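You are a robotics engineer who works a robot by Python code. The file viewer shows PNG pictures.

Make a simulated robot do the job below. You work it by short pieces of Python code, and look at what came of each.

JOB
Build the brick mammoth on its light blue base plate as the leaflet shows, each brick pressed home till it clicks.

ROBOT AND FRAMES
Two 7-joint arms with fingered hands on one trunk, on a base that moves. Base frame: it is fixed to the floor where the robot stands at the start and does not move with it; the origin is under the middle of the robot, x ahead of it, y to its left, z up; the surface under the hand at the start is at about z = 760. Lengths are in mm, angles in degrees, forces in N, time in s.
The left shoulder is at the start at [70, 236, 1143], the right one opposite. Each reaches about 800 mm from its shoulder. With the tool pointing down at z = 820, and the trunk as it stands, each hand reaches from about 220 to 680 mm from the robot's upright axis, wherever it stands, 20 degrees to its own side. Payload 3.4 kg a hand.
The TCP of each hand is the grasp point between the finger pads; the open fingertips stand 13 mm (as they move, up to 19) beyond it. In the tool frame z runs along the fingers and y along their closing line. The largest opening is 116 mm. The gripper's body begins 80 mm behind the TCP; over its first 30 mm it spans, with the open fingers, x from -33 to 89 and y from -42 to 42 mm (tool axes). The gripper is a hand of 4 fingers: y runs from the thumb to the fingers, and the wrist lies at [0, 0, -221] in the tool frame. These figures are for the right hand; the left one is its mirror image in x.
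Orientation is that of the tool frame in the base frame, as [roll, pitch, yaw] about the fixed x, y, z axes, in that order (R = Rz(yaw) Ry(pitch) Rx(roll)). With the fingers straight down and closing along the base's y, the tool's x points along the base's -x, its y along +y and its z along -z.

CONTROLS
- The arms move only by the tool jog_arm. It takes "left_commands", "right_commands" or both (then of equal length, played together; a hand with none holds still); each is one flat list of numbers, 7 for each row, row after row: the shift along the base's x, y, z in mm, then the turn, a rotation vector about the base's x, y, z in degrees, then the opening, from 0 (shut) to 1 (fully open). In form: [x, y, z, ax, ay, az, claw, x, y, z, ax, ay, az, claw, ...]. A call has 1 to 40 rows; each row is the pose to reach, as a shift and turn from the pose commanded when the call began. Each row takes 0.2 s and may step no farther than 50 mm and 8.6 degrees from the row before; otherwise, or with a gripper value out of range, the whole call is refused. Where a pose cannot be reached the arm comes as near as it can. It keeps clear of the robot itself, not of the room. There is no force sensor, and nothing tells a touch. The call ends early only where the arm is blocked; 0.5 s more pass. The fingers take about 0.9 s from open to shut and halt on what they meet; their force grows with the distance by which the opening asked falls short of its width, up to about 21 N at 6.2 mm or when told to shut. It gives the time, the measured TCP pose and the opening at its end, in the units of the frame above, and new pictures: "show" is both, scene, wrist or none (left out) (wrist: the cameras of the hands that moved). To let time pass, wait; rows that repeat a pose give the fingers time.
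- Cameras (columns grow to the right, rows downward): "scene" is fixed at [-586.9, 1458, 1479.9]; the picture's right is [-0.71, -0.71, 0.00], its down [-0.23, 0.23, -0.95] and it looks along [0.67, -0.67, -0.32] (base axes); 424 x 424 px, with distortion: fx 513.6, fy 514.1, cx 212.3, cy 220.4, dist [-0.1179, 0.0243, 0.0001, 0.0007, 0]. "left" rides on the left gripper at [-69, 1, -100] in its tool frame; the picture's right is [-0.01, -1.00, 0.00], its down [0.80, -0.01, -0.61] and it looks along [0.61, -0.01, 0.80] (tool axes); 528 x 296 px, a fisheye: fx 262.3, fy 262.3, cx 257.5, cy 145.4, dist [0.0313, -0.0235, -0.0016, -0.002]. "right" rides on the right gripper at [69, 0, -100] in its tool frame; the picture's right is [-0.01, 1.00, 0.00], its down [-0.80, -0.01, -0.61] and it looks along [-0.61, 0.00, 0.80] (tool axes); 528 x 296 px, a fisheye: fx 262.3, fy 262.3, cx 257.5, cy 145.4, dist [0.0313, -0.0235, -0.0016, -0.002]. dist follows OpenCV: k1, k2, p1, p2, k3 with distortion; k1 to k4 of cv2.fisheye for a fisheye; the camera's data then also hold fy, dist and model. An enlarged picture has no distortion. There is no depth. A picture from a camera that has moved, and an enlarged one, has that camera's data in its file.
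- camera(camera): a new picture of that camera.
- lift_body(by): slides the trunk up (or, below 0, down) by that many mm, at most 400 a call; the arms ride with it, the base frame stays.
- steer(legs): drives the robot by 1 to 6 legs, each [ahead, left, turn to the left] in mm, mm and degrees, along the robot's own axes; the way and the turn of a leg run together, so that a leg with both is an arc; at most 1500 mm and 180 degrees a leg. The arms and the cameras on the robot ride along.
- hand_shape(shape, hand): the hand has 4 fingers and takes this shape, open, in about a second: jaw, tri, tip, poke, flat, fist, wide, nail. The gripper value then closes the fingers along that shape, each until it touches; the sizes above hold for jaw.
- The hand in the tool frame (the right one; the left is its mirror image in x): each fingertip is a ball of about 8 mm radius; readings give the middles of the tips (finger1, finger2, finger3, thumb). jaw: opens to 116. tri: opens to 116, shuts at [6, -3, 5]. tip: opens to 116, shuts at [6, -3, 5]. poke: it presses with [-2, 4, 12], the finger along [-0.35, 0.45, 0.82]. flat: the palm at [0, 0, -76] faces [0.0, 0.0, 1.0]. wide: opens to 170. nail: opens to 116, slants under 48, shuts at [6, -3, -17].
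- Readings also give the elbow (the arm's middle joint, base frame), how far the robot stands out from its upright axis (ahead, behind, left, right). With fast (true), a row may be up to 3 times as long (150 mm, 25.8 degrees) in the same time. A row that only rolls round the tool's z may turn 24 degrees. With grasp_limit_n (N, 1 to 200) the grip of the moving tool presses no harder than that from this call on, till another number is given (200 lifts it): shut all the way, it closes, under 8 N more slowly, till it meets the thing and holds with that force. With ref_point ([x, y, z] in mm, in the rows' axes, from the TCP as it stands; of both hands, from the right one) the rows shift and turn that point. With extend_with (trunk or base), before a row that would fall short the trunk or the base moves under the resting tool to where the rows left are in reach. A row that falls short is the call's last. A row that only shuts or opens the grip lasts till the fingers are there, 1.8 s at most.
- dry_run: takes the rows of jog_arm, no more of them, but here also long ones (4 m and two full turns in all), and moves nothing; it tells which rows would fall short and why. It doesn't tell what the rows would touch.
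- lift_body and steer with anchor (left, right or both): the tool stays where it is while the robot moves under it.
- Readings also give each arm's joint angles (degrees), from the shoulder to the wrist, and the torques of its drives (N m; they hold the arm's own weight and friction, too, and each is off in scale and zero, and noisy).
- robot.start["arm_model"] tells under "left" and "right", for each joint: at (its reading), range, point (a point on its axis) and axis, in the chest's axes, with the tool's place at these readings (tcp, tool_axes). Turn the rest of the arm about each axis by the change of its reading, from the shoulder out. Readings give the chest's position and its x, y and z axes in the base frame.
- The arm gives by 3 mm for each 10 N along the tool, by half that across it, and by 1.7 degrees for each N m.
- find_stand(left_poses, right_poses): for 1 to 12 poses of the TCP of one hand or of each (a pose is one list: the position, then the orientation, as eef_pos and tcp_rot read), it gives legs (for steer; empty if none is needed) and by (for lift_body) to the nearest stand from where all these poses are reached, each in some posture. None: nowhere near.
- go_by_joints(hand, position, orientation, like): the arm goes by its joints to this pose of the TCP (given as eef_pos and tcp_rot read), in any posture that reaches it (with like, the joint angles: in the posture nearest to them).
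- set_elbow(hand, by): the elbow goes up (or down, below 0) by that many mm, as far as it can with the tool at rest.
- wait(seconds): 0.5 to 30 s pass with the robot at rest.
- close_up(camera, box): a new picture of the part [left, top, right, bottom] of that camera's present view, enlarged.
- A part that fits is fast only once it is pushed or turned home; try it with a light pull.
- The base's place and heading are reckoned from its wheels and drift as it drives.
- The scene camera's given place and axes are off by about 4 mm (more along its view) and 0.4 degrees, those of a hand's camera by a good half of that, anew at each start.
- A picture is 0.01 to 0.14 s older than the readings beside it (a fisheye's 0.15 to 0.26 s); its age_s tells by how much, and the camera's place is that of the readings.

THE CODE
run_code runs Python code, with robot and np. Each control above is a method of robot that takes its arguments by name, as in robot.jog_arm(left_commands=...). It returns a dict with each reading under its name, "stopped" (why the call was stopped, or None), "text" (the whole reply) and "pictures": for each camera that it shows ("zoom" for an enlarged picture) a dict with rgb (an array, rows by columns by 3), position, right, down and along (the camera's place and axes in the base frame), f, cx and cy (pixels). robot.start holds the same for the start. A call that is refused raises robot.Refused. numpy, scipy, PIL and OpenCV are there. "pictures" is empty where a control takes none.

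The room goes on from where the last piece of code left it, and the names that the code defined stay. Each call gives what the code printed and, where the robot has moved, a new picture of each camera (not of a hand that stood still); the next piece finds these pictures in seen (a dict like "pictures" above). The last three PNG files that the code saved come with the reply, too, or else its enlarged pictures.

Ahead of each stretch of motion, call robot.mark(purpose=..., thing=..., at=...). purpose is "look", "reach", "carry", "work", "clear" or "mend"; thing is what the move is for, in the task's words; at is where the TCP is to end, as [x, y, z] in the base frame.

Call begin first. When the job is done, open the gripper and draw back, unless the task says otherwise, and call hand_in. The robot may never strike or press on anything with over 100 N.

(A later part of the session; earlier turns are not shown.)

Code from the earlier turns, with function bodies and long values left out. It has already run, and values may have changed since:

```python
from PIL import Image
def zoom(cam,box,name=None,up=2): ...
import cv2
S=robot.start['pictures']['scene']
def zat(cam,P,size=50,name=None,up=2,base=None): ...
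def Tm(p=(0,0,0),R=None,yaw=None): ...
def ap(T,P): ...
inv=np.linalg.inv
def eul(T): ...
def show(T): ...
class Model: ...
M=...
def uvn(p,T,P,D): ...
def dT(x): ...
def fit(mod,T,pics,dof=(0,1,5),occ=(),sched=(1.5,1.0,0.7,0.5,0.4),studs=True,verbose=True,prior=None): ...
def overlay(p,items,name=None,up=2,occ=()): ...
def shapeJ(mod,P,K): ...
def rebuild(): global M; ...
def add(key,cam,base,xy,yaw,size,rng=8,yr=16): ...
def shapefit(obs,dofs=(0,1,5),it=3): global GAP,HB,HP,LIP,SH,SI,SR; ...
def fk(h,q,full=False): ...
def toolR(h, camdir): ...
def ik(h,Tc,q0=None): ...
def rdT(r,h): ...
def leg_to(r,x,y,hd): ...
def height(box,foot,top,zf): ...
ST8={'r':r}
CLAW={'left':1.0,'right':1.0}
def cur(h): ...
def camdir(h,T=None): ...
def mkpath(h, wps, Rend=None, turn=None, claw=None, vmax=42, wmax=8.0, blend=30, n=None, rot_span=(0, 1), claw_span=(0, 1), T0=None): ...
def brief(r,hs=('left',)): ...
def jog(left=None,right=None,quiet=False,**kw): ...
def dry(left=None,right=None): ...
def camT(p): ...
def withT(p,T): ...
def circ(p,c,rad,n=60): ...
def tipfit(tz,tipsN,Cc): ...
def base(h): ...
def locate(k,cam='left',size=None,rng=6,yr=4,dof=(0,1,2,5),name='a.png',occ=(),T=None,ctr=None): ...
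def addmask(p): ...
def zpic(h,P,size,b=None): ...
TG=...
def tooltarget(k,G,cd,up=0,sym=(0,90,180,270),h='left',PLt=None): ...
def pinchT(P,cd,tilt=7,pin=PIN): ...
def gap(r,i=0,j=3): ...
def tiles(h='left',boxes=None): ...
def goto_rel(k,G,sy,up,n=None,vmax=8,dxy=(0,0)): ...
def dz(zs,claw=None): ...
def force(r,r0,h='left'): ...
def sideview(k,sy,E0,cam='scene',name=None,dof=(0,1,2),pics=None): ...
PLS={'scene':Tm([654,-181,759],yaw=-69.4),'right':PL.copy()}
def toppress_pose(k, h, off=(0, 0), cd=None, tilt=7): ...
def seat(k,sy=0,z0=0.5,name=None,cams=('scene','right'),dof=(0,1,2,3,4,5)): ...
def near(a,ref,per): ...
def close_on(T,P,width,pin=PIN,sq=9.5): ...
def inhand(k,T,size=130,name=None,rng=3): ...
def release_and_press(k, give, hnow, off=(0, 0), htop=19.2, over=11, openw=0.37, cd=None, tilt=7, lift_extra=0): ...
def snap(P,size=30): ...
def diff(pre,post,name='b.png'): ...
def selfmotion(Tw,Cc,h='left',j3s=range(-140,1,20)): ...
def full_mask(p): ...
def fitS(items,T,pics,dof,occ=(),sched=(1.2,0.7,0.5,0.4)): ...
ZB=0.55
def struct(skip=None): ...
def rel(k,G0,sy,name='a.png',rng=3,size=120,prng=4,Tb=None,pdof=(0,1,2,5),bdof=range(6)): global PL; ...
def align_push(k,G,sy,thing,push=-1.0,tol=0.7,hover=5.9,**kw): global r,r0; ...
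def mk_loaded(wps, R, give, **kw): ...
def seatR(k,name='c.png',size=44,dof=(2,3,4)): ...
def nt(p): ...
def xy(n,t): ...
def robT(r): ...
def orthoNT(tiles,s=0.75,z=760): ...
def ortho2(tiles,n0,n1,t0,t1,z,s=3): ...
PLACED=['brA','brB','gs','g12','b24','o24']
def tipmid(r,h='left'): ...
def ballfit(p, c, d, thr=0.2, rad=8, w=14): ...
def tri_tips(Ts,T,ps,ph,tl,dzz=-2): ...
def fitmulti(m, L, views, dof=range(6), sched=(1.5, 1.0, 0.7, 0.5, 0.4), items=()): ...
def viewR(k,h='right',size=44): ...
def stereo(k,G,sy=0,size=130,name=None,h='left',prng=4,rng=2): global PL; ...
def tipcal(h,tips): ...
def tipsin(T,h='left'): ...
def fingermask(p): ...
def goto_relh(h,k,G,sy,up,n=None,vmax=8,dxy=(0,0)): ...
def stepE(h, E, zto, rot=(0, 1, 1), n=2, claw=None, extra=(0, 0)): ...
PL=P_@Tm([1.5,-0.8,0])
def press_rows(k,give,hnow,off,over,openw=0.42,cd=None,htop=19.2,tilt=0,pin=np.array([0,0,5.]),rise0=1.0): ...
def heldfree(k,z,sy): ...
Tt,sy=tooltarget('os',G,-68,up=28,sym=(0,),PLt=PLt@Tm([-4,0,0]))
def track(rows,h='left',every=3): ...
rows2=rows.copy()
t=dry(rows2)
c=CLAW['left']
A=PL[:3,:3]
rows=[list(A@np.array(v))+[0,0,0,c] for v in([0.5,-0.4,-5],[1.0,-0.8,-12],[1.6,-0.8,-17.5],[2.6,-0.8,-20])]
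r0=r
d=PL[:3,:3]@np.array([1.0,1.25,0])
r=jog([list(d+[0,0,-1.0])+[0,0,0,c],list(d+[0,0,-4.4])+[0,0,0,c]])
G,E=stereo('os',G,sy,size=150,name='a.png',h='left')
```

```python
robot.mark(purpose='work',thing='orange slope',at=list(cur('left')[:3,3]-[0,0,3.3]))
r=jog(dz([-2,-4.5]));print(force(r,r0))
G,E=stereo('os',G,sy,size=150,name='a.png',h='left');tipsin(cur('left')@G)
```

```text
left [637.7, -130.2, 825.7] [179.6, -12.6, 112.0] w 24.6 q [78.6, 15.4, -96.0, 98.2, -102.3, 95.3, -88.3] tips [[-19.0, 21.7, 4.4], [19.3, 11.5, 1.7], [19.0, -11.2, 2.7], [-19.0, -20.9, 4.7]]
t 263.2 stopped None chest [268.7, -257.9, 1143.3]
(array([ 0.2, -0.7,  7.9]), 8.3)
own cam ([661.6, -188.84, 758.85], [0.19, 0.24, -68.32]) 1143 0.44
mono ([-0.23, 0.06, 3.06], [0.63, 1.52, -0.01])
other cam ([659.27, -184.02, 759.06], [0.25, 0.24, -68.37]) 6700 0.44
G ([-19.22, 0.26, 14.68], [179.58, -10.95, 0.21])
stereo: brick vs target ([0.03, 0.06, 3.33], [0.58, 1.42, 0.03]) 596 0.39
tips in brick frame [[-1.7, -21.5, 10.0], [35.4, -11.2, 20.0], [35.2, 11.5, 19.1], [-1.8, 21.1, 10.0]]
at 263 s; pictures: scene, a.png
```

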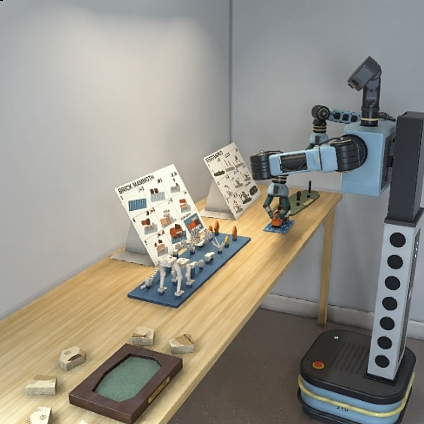

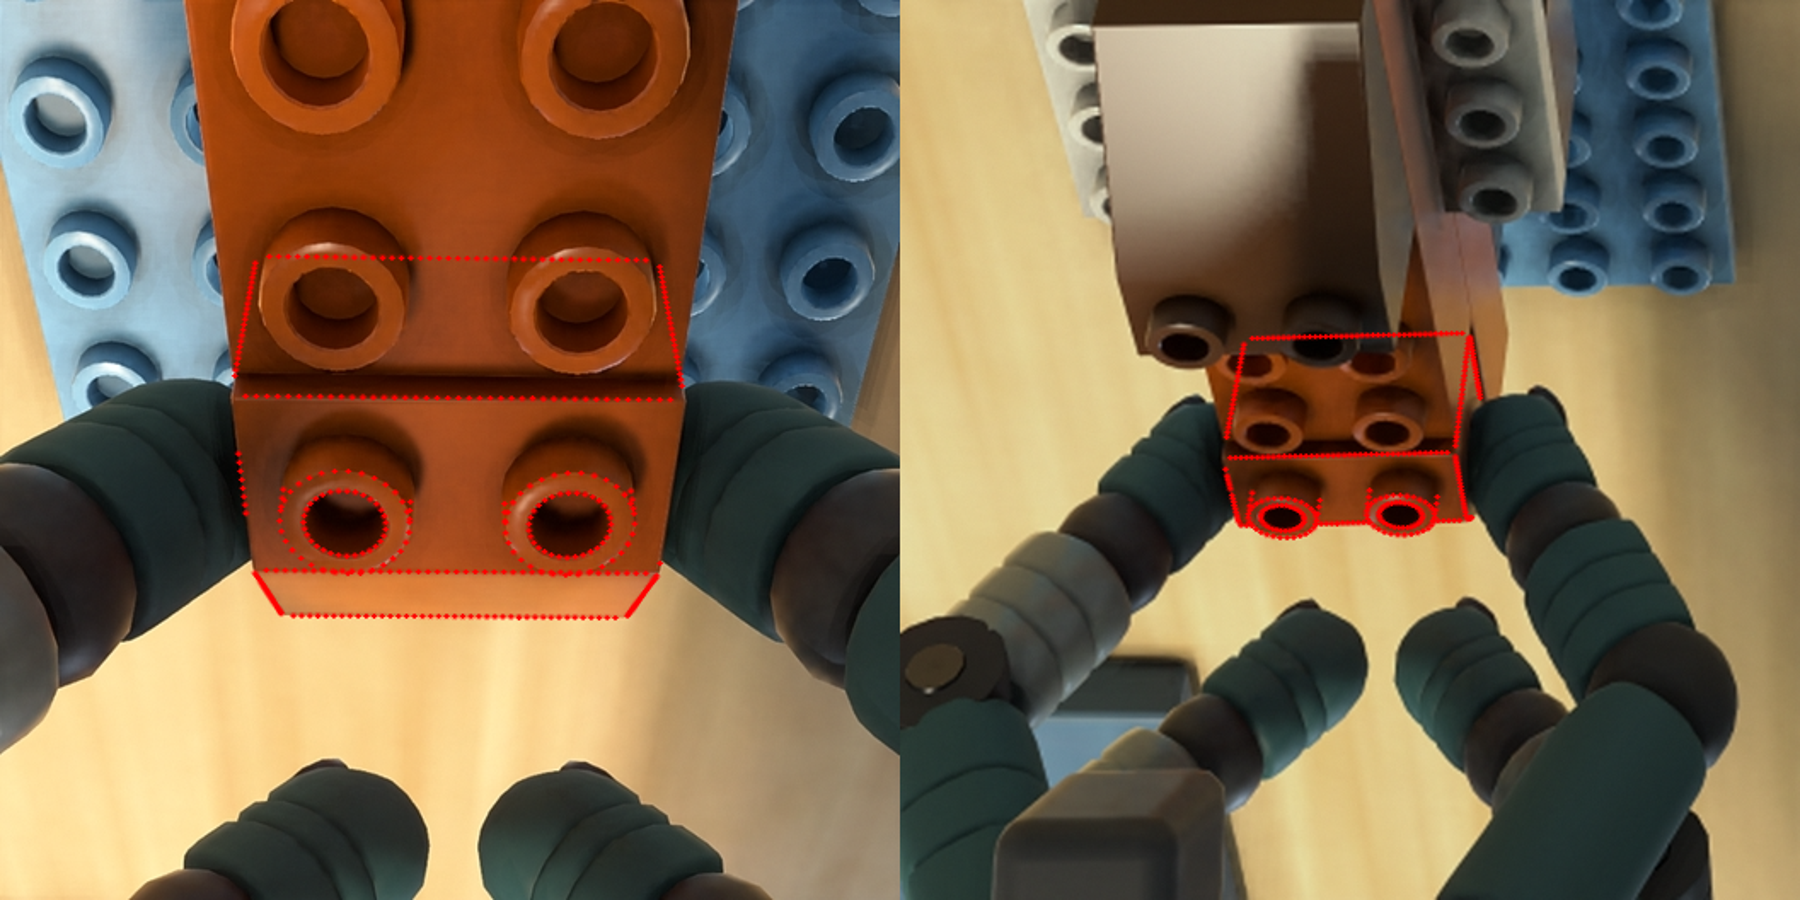

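```python
rows,dd=press_rows('os',3.5,2.8,(5.0,0),None,openw=0.37,cd=eul(PL)[2],tilt=12,pin=np.array([-19,0,4.5]),rise0=0.5);print(np.round(rows,2))
r=jog(rows+[rows[-1]]);r0=r
G,E=stereo('os',heldfree('os',3.1,sy),sy,size=150,name='a.png',h='left');tipsin(cur('left')@G)
```

```text
Traceback (most recent call last):
  File "code193", line 1, in <module>
    rows,dd=press_rows('os',3.5,2.8,(5.0,0),None,openw=0.37,cd=eul(PL)[2],tilt=12,pin=np.array([-19,0,4.5]),rise0=0.5);print(np.round(rows,2))
            ~~~~~~~~~~^^^^^^^^^^^^^^^^^^^^^^^^^^^^^^^^^^^^^^^^^^^^^^^^^^^^^^^^^^^^^^^^^^^^^^^^^^^^^^^^^^^^^^^^^^^^^^^^
  File "code173", line 3, in press_rows
    Pa=ap(PL,TG[k][:3,3]+[off[0],off[1],htop+hnow+17]);Pb=ap(PL,TG[k][:3,3]+[off[0],off[1],htop+14.0-over])
                                                                                           ~~~~~~~~~^~~~~
TypeError: unsupported operand type(s) for -: 'float' and 'NoneType'
at 263 s; pictures: none, as the robot has not moved
```

```python
rows,dd=press_rows('os',3.5,2.8,(5.0,0),14,openw=0.37,cd=eul(PL)[2],tilt=12,pin=np.array([-19,0,4.5]),rise0=0.5);rows=rows[:5];print(np.round(rows,2))
r=jog(rows+[rows[-1]]);r0=r
G,E=stereo('os',heldfree('os',3.1,sy),sy,size=150,name='a.png',h='left');tipsin(cur('left')@G)
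```

```text
[[ 0.    0.    2.98  0.    0.    0.    0.28]
 [ 0.    0.    4.    0.    0.    0.    0.37]
 [ 0.    0.   16.24 -0.14  0.03 -0.05  0.37]
 [ 0.82 -1.62 28.98 -0.49  0.1  -0.16  0.37]
 [ 1.37 -2.7  28.98 -0.7   0.14 -0.23  0.  ]]
left [637.9, -131.1, 851.4] [-180.0, -12.3, 111.2] w 19.8 q [80.7, 15.8, -93.8, 99.6, -99.6, 97.6, -88.4] tips [[-19.0, 19.1, 4.6], [18.9, 16.1, 5.2], [19.6, -16.9, 5.8], [-19.3, -18.8, 5.1]]
t 265.0 stopped None chest [269.7, -257.1, 1143.9]
own cam ([661.23, -187.58, 759.63], [0.24, 0.27, -68.59]) 1395 0.39
mono ([-0.1, -0.2, 3.14], [-0.07, 1.52, 0.33])
other cam ([659.13, -183.91, 759.14], [0.26, 0.25, -68.4]) 6713 0.44
G ([-22.32, 0.92, 39.53], [179.61, -10.56, -0.41])
stereo: brick vs target ([0.05, -0.04, 3.37], [0.24, 1.46, 0.19]) 585 0.36
tips in brick frame [[-3.3, -18.4, 34.8], [34.1, -15.8, 41.2], [35.2, 17.2, 41.0], [-3.2, 19.5, 34.6]]
at 266 s; pictures: scene, left, a.png
```

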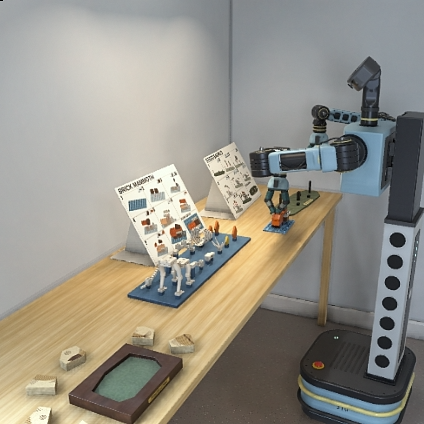

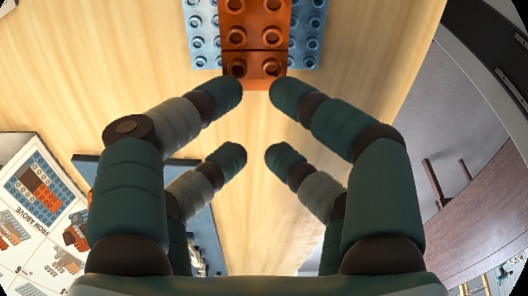

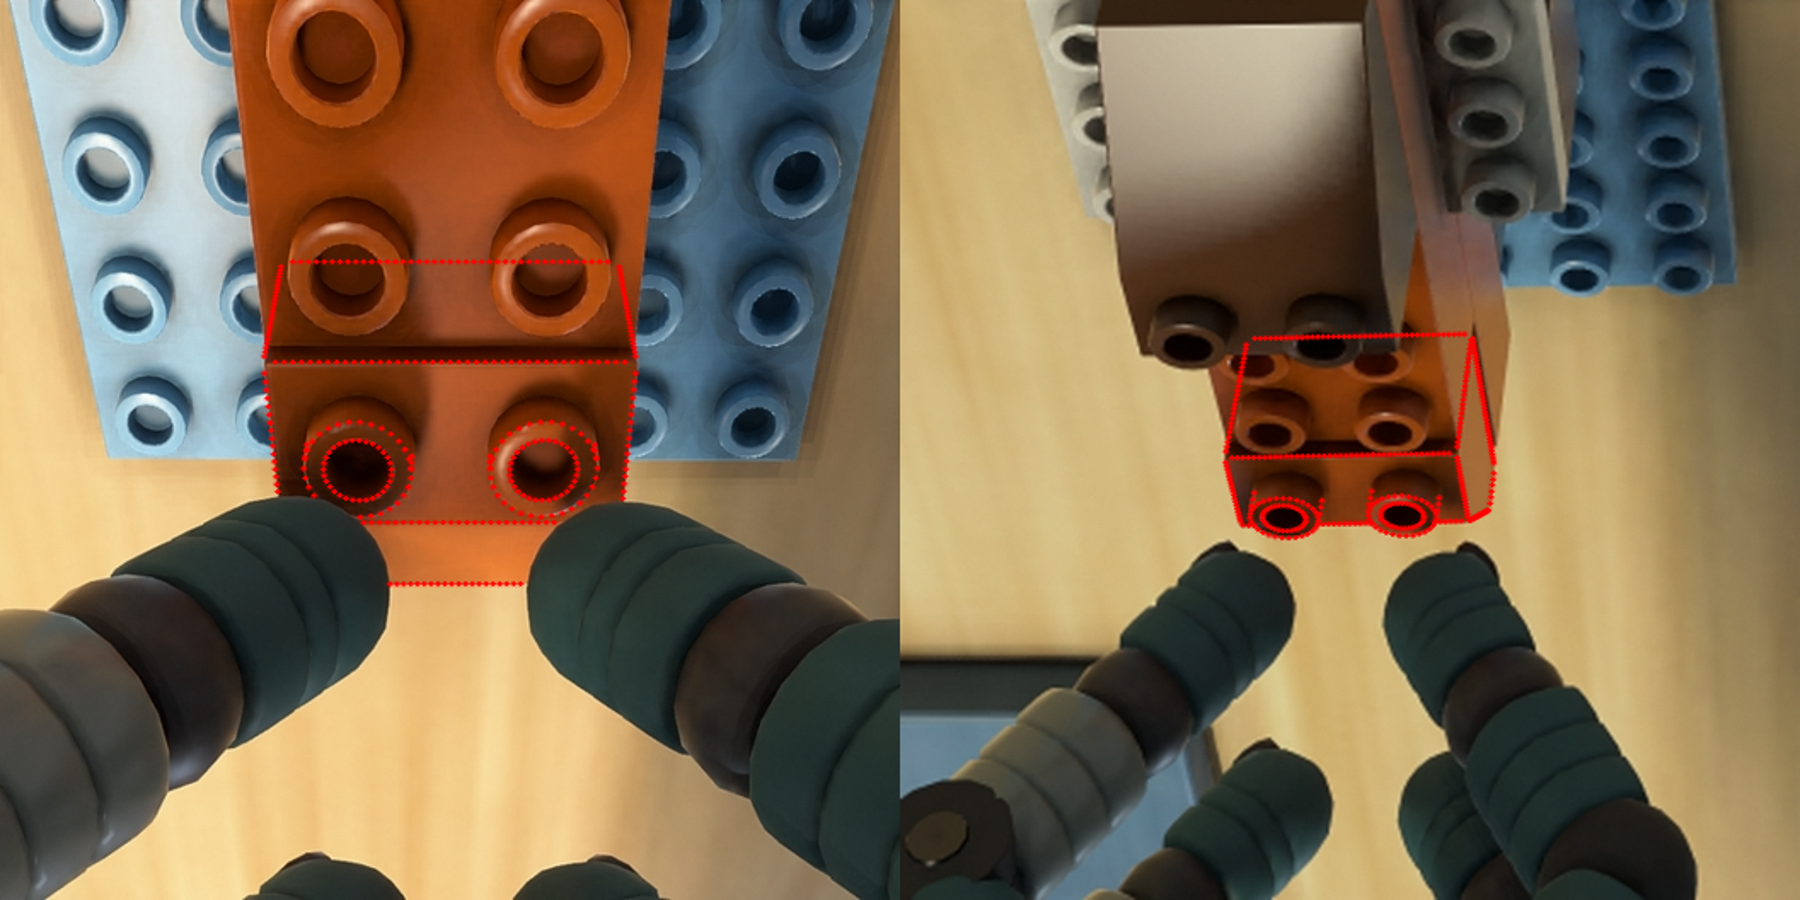

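```python
A=PL[:3,:3]
rows=[list(A@np.array(v))+[0,0,0,0] for v in([1.7,0.4,-0.8],[1.7,0.4,-5],[1.3,0.4,-10],[0.9,0.4,-14.5],[0.5,0.4,-18.5])]
r=jog(rows);print(force(r,r0))
G,E=stereo('os',heldfree('os',1.8,sy),sy,size=150,name='a.png',h='left',rng=3);tipsin(cur('left')@G)
```

```text
left [639.2, -130.9, 845.5] [179.5, -11.5, 111.4] w 0.3 q [80.1, 15.8, -94.2, 99.0, -100.8, 96.2, -88.8] tips [[-19.5, 4.0, 3.2], [19.0, 5.6, 3.7], [18.7, -4.9, 5.3], [-18.0, -5.9, 2.9]]
t 266.8 stopped None chest [265.9, -257.2, 1143.9]
(array([ 1.7,  2.1, 28.1]), 28.1)
own cam ([661.01, -186.9, 759.5], [0.27, 0.1, -68.56]) 1410 0.43
mono ([-1.53, -0.08, 1.56], [-0.08, 5.18, 0.16])
other cam ([660.08, -184.15, 758.28], [0.2, 0.17, -68.46]) 6691 0.43
G ([-20.04, -0.73, 36.86], [-179.75, -9.97, -0.59])
stereo: brick vs target ([0.11, -0.02, 1.0], [0.08, 1.42, 0.45]) 437 0.45
tips in brick frame [[-5.3, -4.6, 33.3], [32.6, -6.6, 39.4], [32.7, 3.9, 37.8], [-3.8, 5.3, 33.8]]
at 267 s; pictures: scene, left, a.png
```

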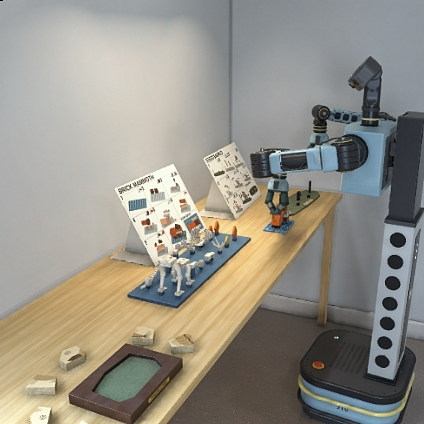

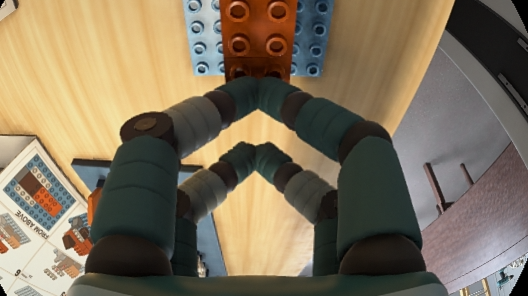

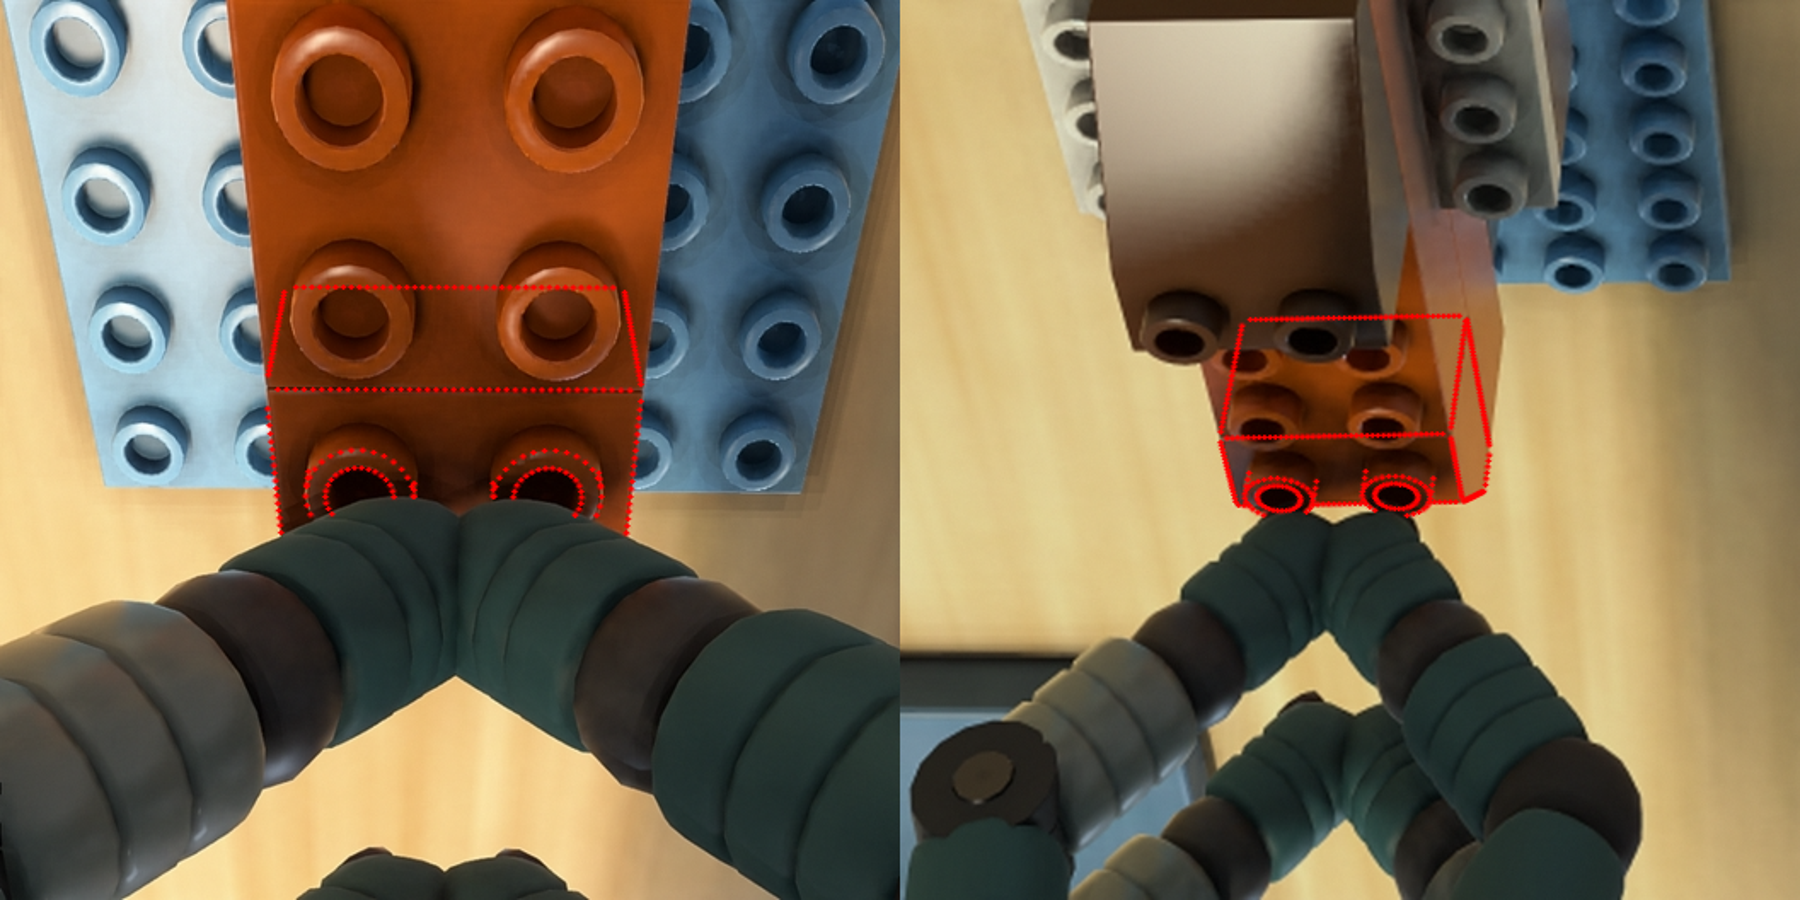

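```python
Rb=robot.camera(camera='right')['pictures']['right']
q=zat('right',ap(PLS['right'],[-48,-16,48]),22,'a.png',base=Rb)
ps=zat('scene',ap(PL,[-48,0,45]),24,'b.png',up=3,base=S)
```

```text
at 267 s; pictures: a.png, b.png
```

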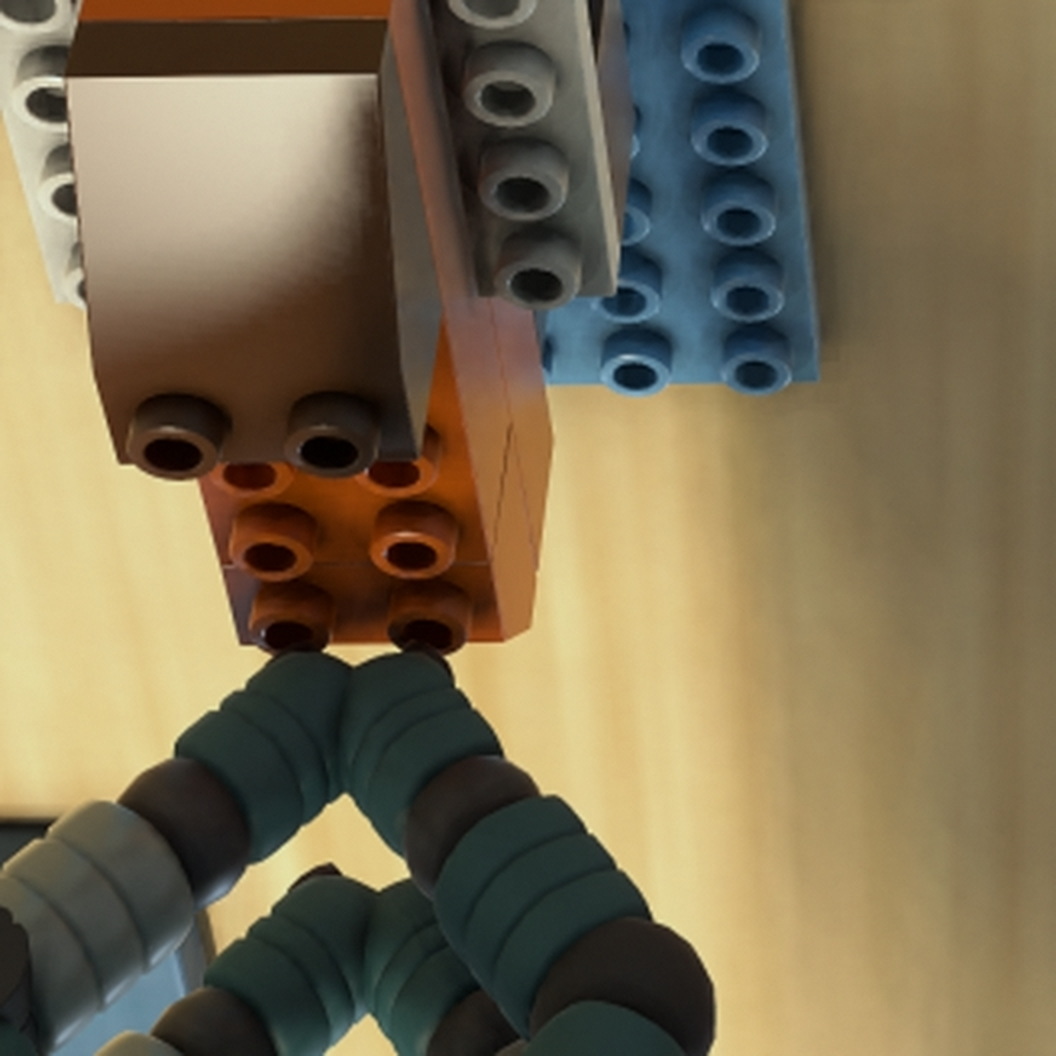

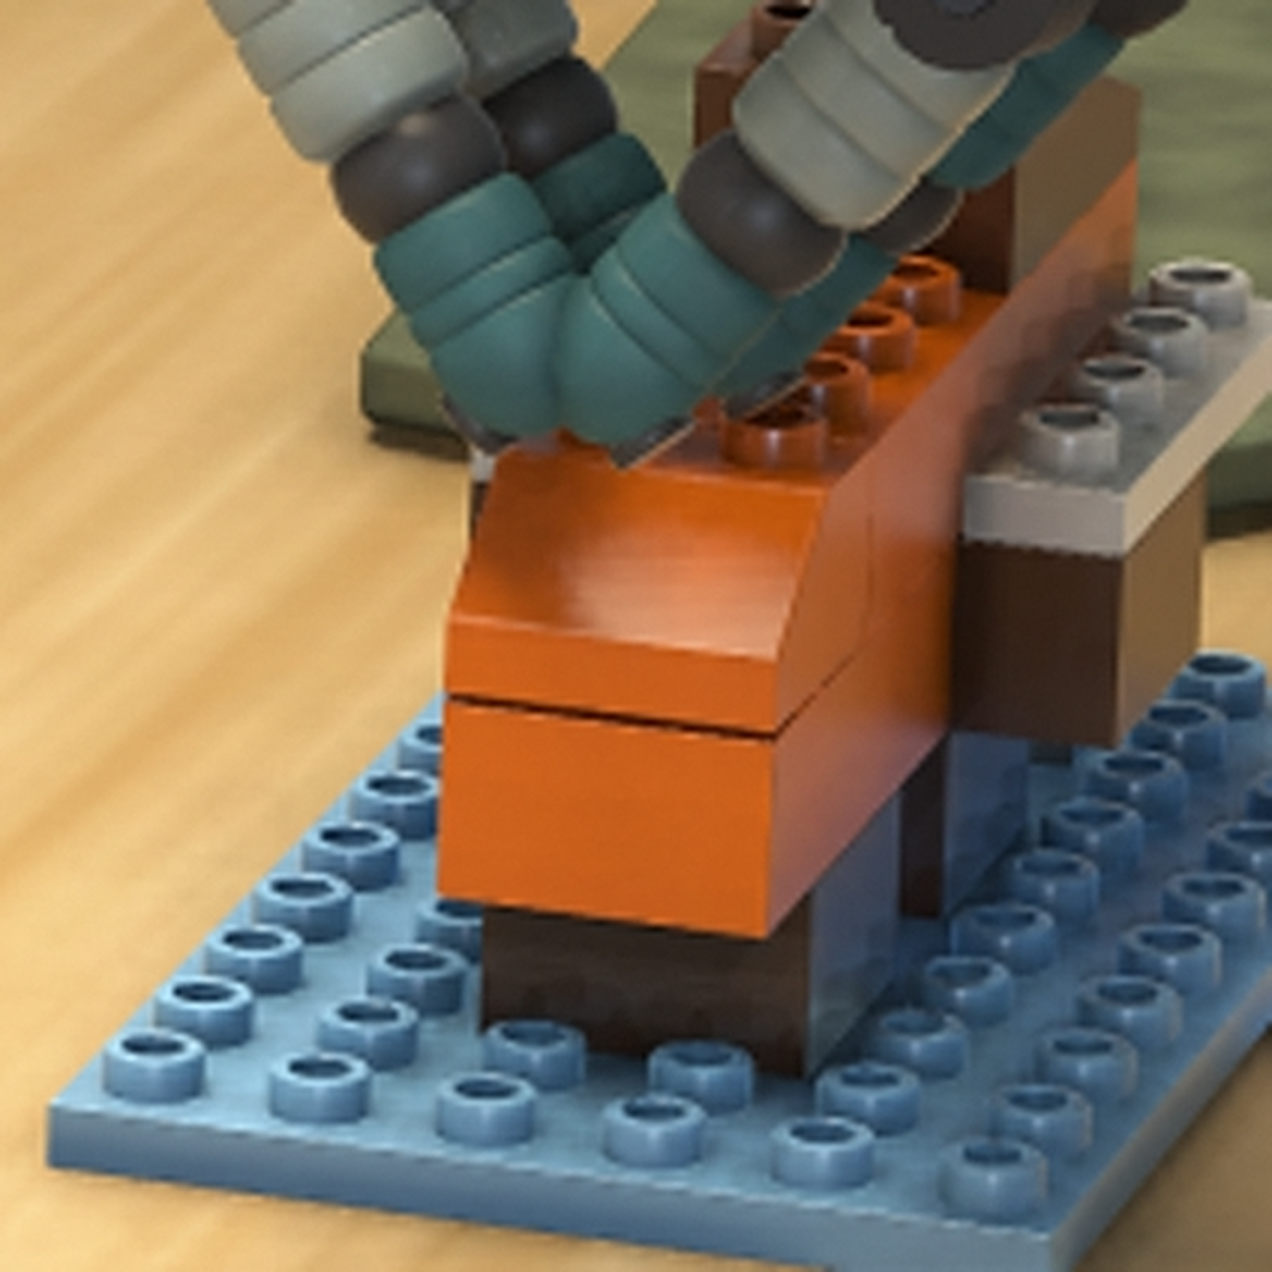

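```python
rows=[list(A@np.array(v))+[0,0,0,0] for v in([-1.2,0,-1.5],[-2.3,0,-3.5])]
r=jog(rows);print(force(r,r0))
G,E=stereo('os',heldfree('os',0.8,sy),sy,size=150,name='a.png',h='left',rng=3);tipsin(cur('left')@G)
ps=zat('scene',ap(PL,[-48,0,45]),24,'b.png',up=3,base=S)
```

```text
left [640.0, -131.5, 844.7] [179.4, -10.9, 111.5] w 0.3 q [80.0, 16.5, -94.1, 99.6, -100.9, 95.6, -88.9] tips [[-19.5, 4.0, 3.2], [19.0, 5.6, 3.7], [18.7, -4.9, 5.3], [-18.0, -5.9, 2.9]]
t 267.6 stopped None chest [265.8, -258.3, 1144.1]
(array([ 0.5,  0.7, 33.9]), 33.9)
own cam ([662.19, -187.97, 759.51], [0.24, 0.29, -68.5]) 1418 0.43
mono ([-0.8, -0.08, 0.78], [-0.21, 2.03, 0.02])
other cam ([660.99, -185.26, 757.98], [0.23, 0.23, -68.52]) 6808 0.46
G ([-20.3, -0.63, 36.33], [-179.57, -10.7, -0.16])
stereo: brick vs target ([0.15, -0.01, 0.63], [-0.05, -0.1, 0.05]) 437 0.37
tips in brick frame [[-5.4, -4.4, 32.7], [32.5, -6.0, 39.4], [32.6, 4.4, 37.7], [-3.9, 5.5, 33.2]]
at 268 s; pictures: scene, a.png, b.png
```

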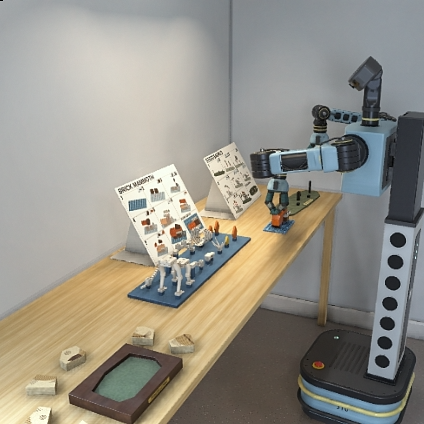

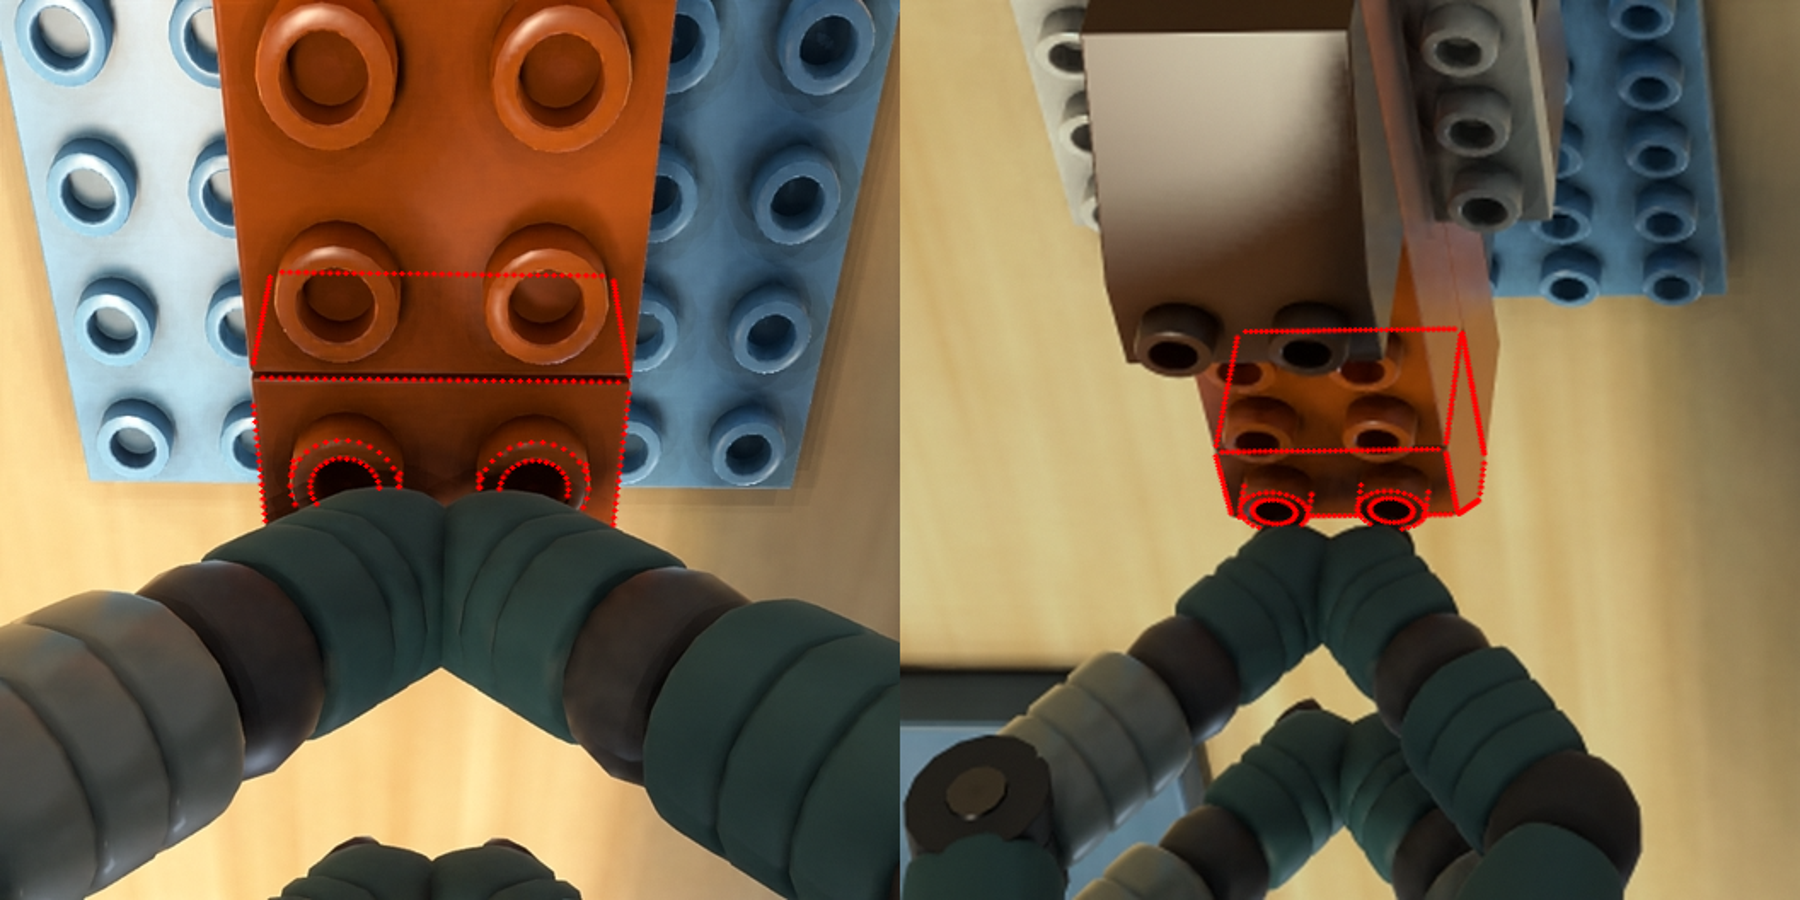

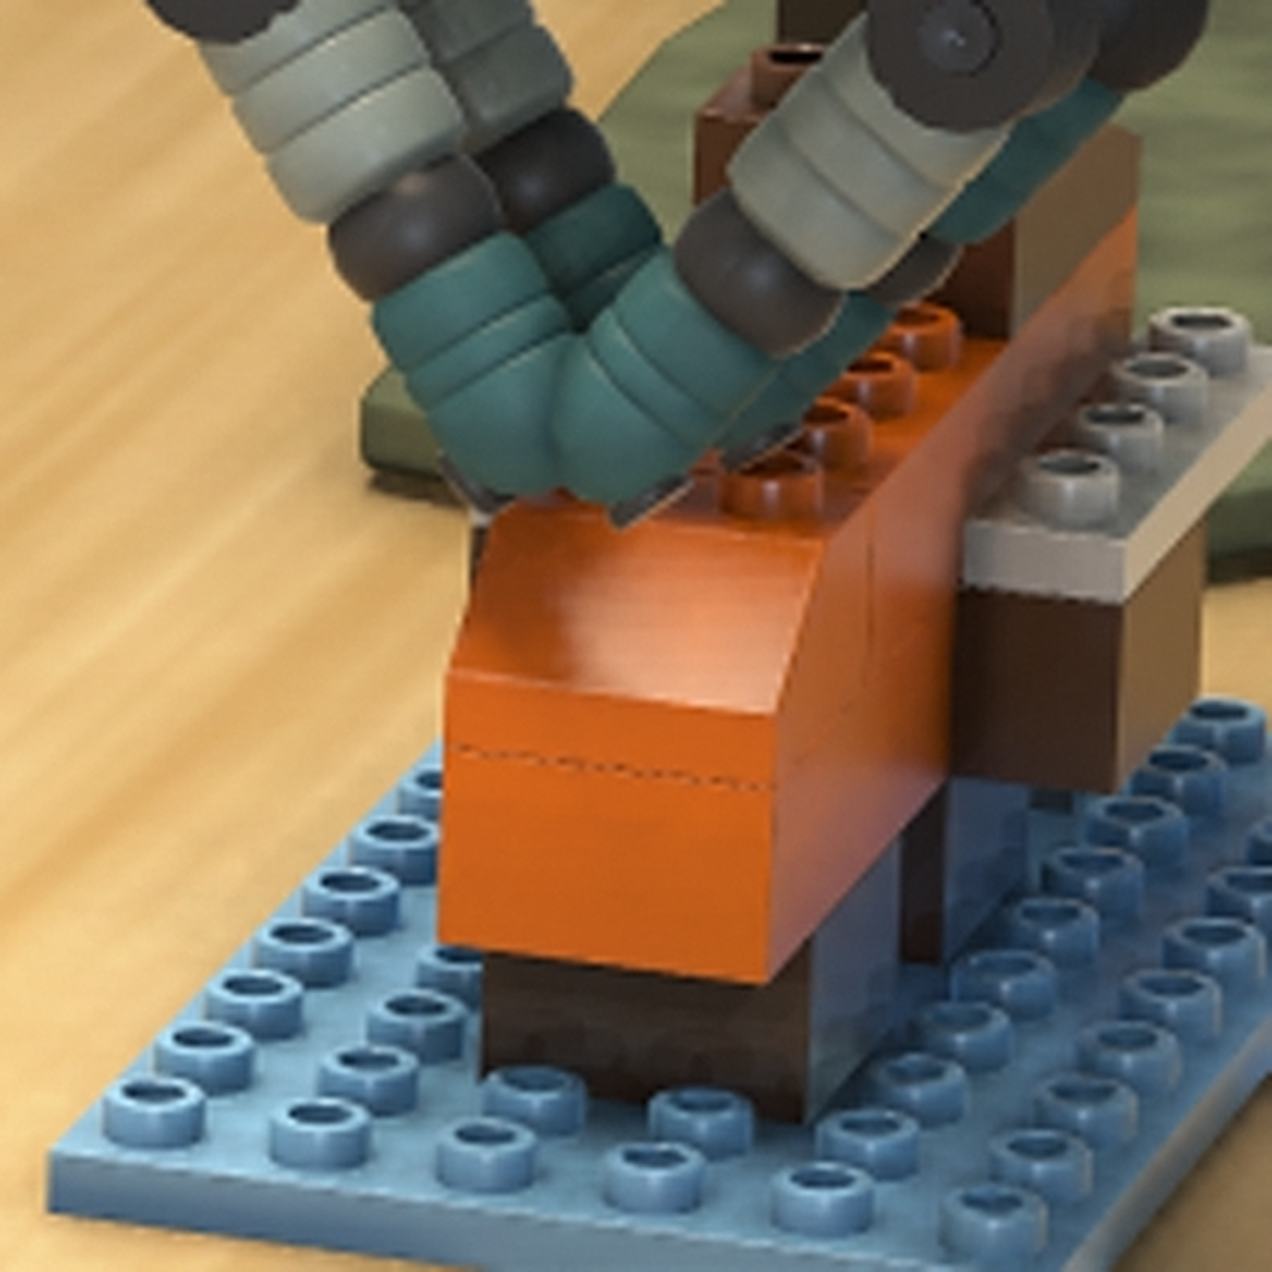

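```python
give=16;p0=cur('left')[:3,3];Pp=ap(PL,[-150,0,225])
robot.mark(purpose='clear',thing='brick mammoth',at=list(Pp))
rows=mk_loaded([p0+[0,0,70],Pp],toolR('left',-62),give,claw=1.0,claw_span=(0.35,1),rot_span=(0.3,1),vmax=36);dry(rows)
r=jog(rows);PLACED.append('os')
ps=zat('scene',ap(PL,[0,0,40]),40,'b.png',up=3,base=S)
Rb=robot.camera(camera='right')['pictures']['right'];q=zat('right',ap(PLS['right'],[5,0,40]),72,'a.png',base=Rb)
for k in PLACED:
    if k in('brA','brB'):continue
    seatR(k,name=None,size=50)
```

```text
every row is in reach
left fingertips at the last pose, as now bent (base frame): [[617.0, -62.0, 983.0], [600.0, -28.0, 983.0], [591.0, -33.0, 983.0], [607.0, -66.0, 983.0]]
left [605.9, -46.7, 986.3] [-179.3, -1.2, 117.6] w 114.3 q [89.5, 42.9, -77.8, 120.3, -83.8, 101.5, -88.6] tips [[-18.7, 63.6, 5.6], [18.8, 64.0, 5.0], [19.6, -63.8, 4.5], [-18.7, -64.8, 5.6]]
t 269.6 stopped None chest [268.5, -256.2, 1147.5]
gs right cam ([0.0, -0.0, 1.87], [0.4, 2.68, 0.01])
g12 right cam ([0.0, -0.0, 0.37], [-0.31, -1.49, 0.0])
b24 right cam ([-0.0, 0.0, 0.4], [-0.35, -0.14, 0.0])
o24 right cam ([-0.0, -0.0, 0.0], [0.79, -0.24, -0.01])
w1 right cam ([-0.0, 0.0, 0.16], [-0.19, 0.11, 0.0])
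w2 right cam ([0.0, 0.0, 0.14], [0.97, 0.03, 0.0])
o26 right cam ([0.0, -0.0, 0.64], [-0.21, -0.16, 0.0])
bs right cam ([0.0, -0.0, 0.7], [-0.3, -0.33, 0.0])
os right cam ([0.0, -0.0, 0.51], [0.34, 0.02, -0.0])
at 270 s; pictures: scene, left, b.png, a.png
```

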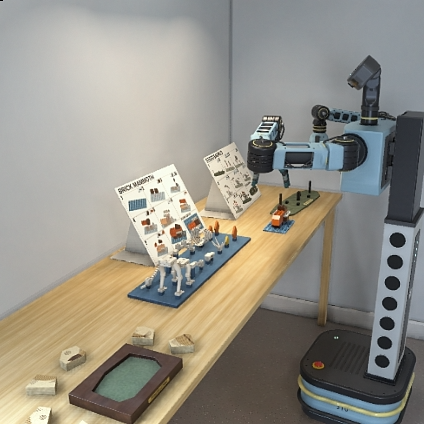

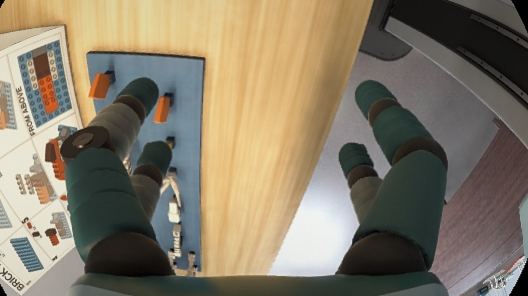

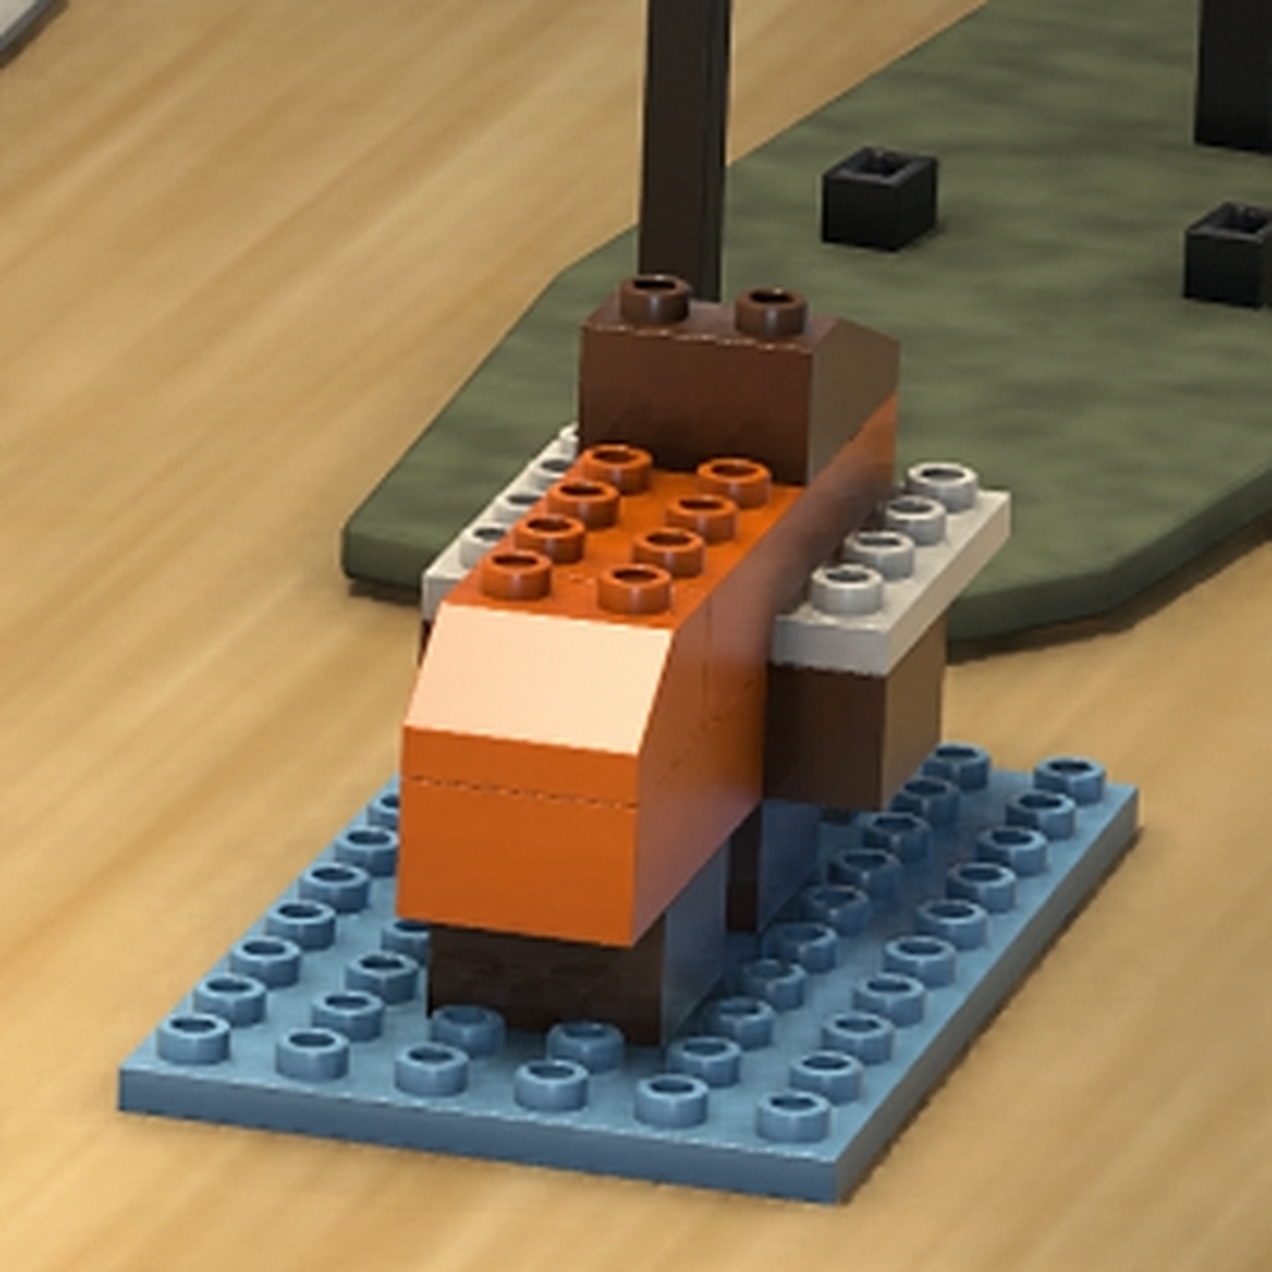

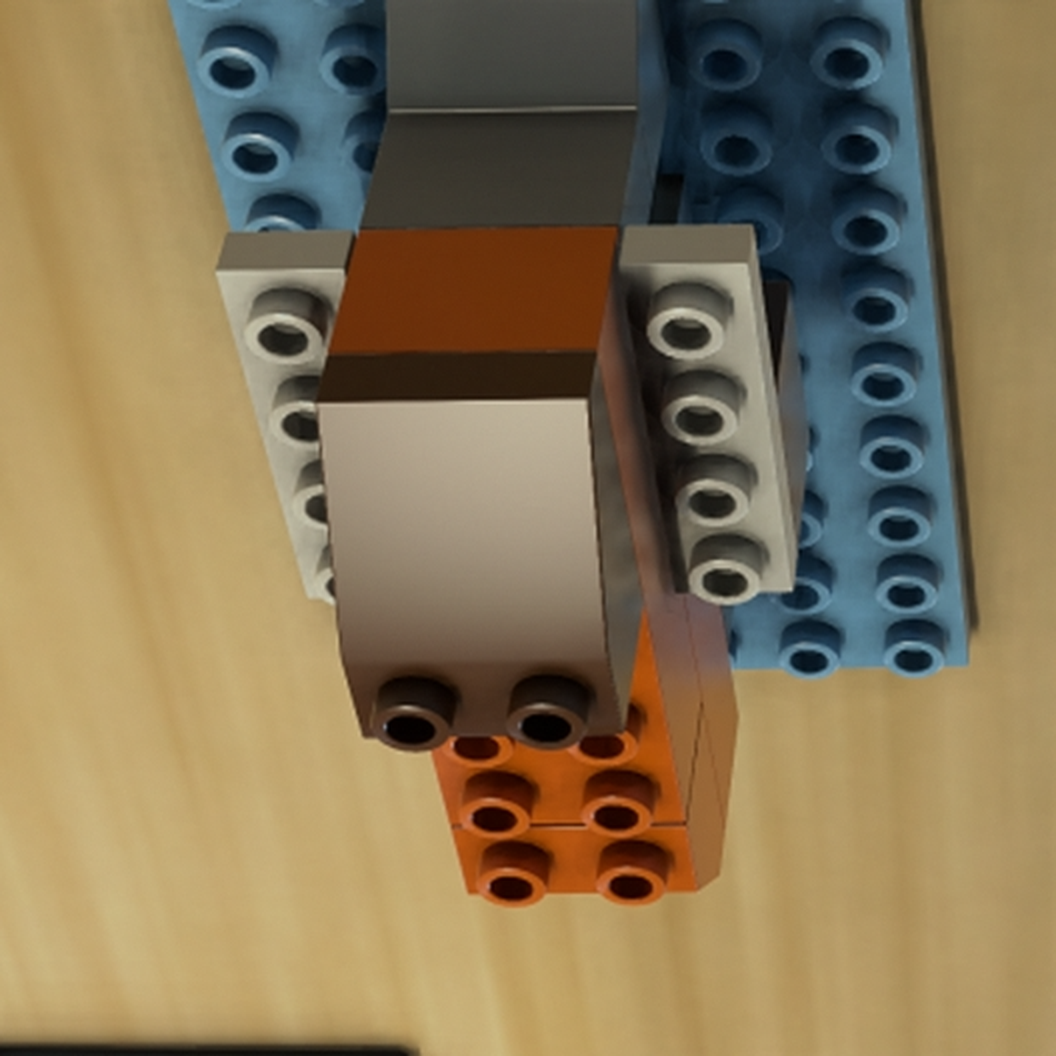

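```python
q=addmask(zat('right',ap(PLS['right'],[70,0,18]),44,None,base=Rb));it_=struct()
P_,n,e=fitS([it_[0]],PLS['right'],[q],(0,1,2,5),[(m2,PLS['right']@L) for m2,L in it_[1:]])
im=overlay(q,[(m2,P_@L) for m2,L in it_],up=2);raw=cv2.resize(q['rgb'],None,fx=2,fy=2,interpolation=cv2.INTER_CUBIC)
raw=np.clip(255*(raw/255.)**0.65,0,255).astype(np.uint8)
Image.fromarray(np.hstack([raw,im])).resize((1900,950),Image.BICUBIC).save('a.png')
oc=[(m2,P_@L) for m2,L in struct('gs')]
for dof in((2,),(2,4)):print(dof,show(inv(P_@TG['gs'])@fit(M['s22'],P_@Tm([0,0,ZB])@TG['gs'],q,dof=dof,occ=oc,verbose=False)))
p=zoom('left',[0,20,150,170],None);Image.fromarray(p['rgb']).rotate(-90).resize((1056,1056),Image.BICUBIC).save('b.png')
ps=robot.camera(camera='scene')['pictures']['scene']
s0=robot.start['pictures']['scene']['rgb'];Image.fromarray(np.hstack([s0,ps['rgb']])).resize((1900,950),Image.BICUBIC).save('c.png')
print(ST8['r']['left_width'],ST8['r']['right_width'])
```

```text
(2,) ([-0.0, -0.0, 0.99], [0.0, 0.0, 0.0])
(2, 4) ([0.01, 0.0, 1.62], [0.0, 2.11, 0.0])
114.3 115.2
at 270 s; pictures: a.png, b.png, c.png
```

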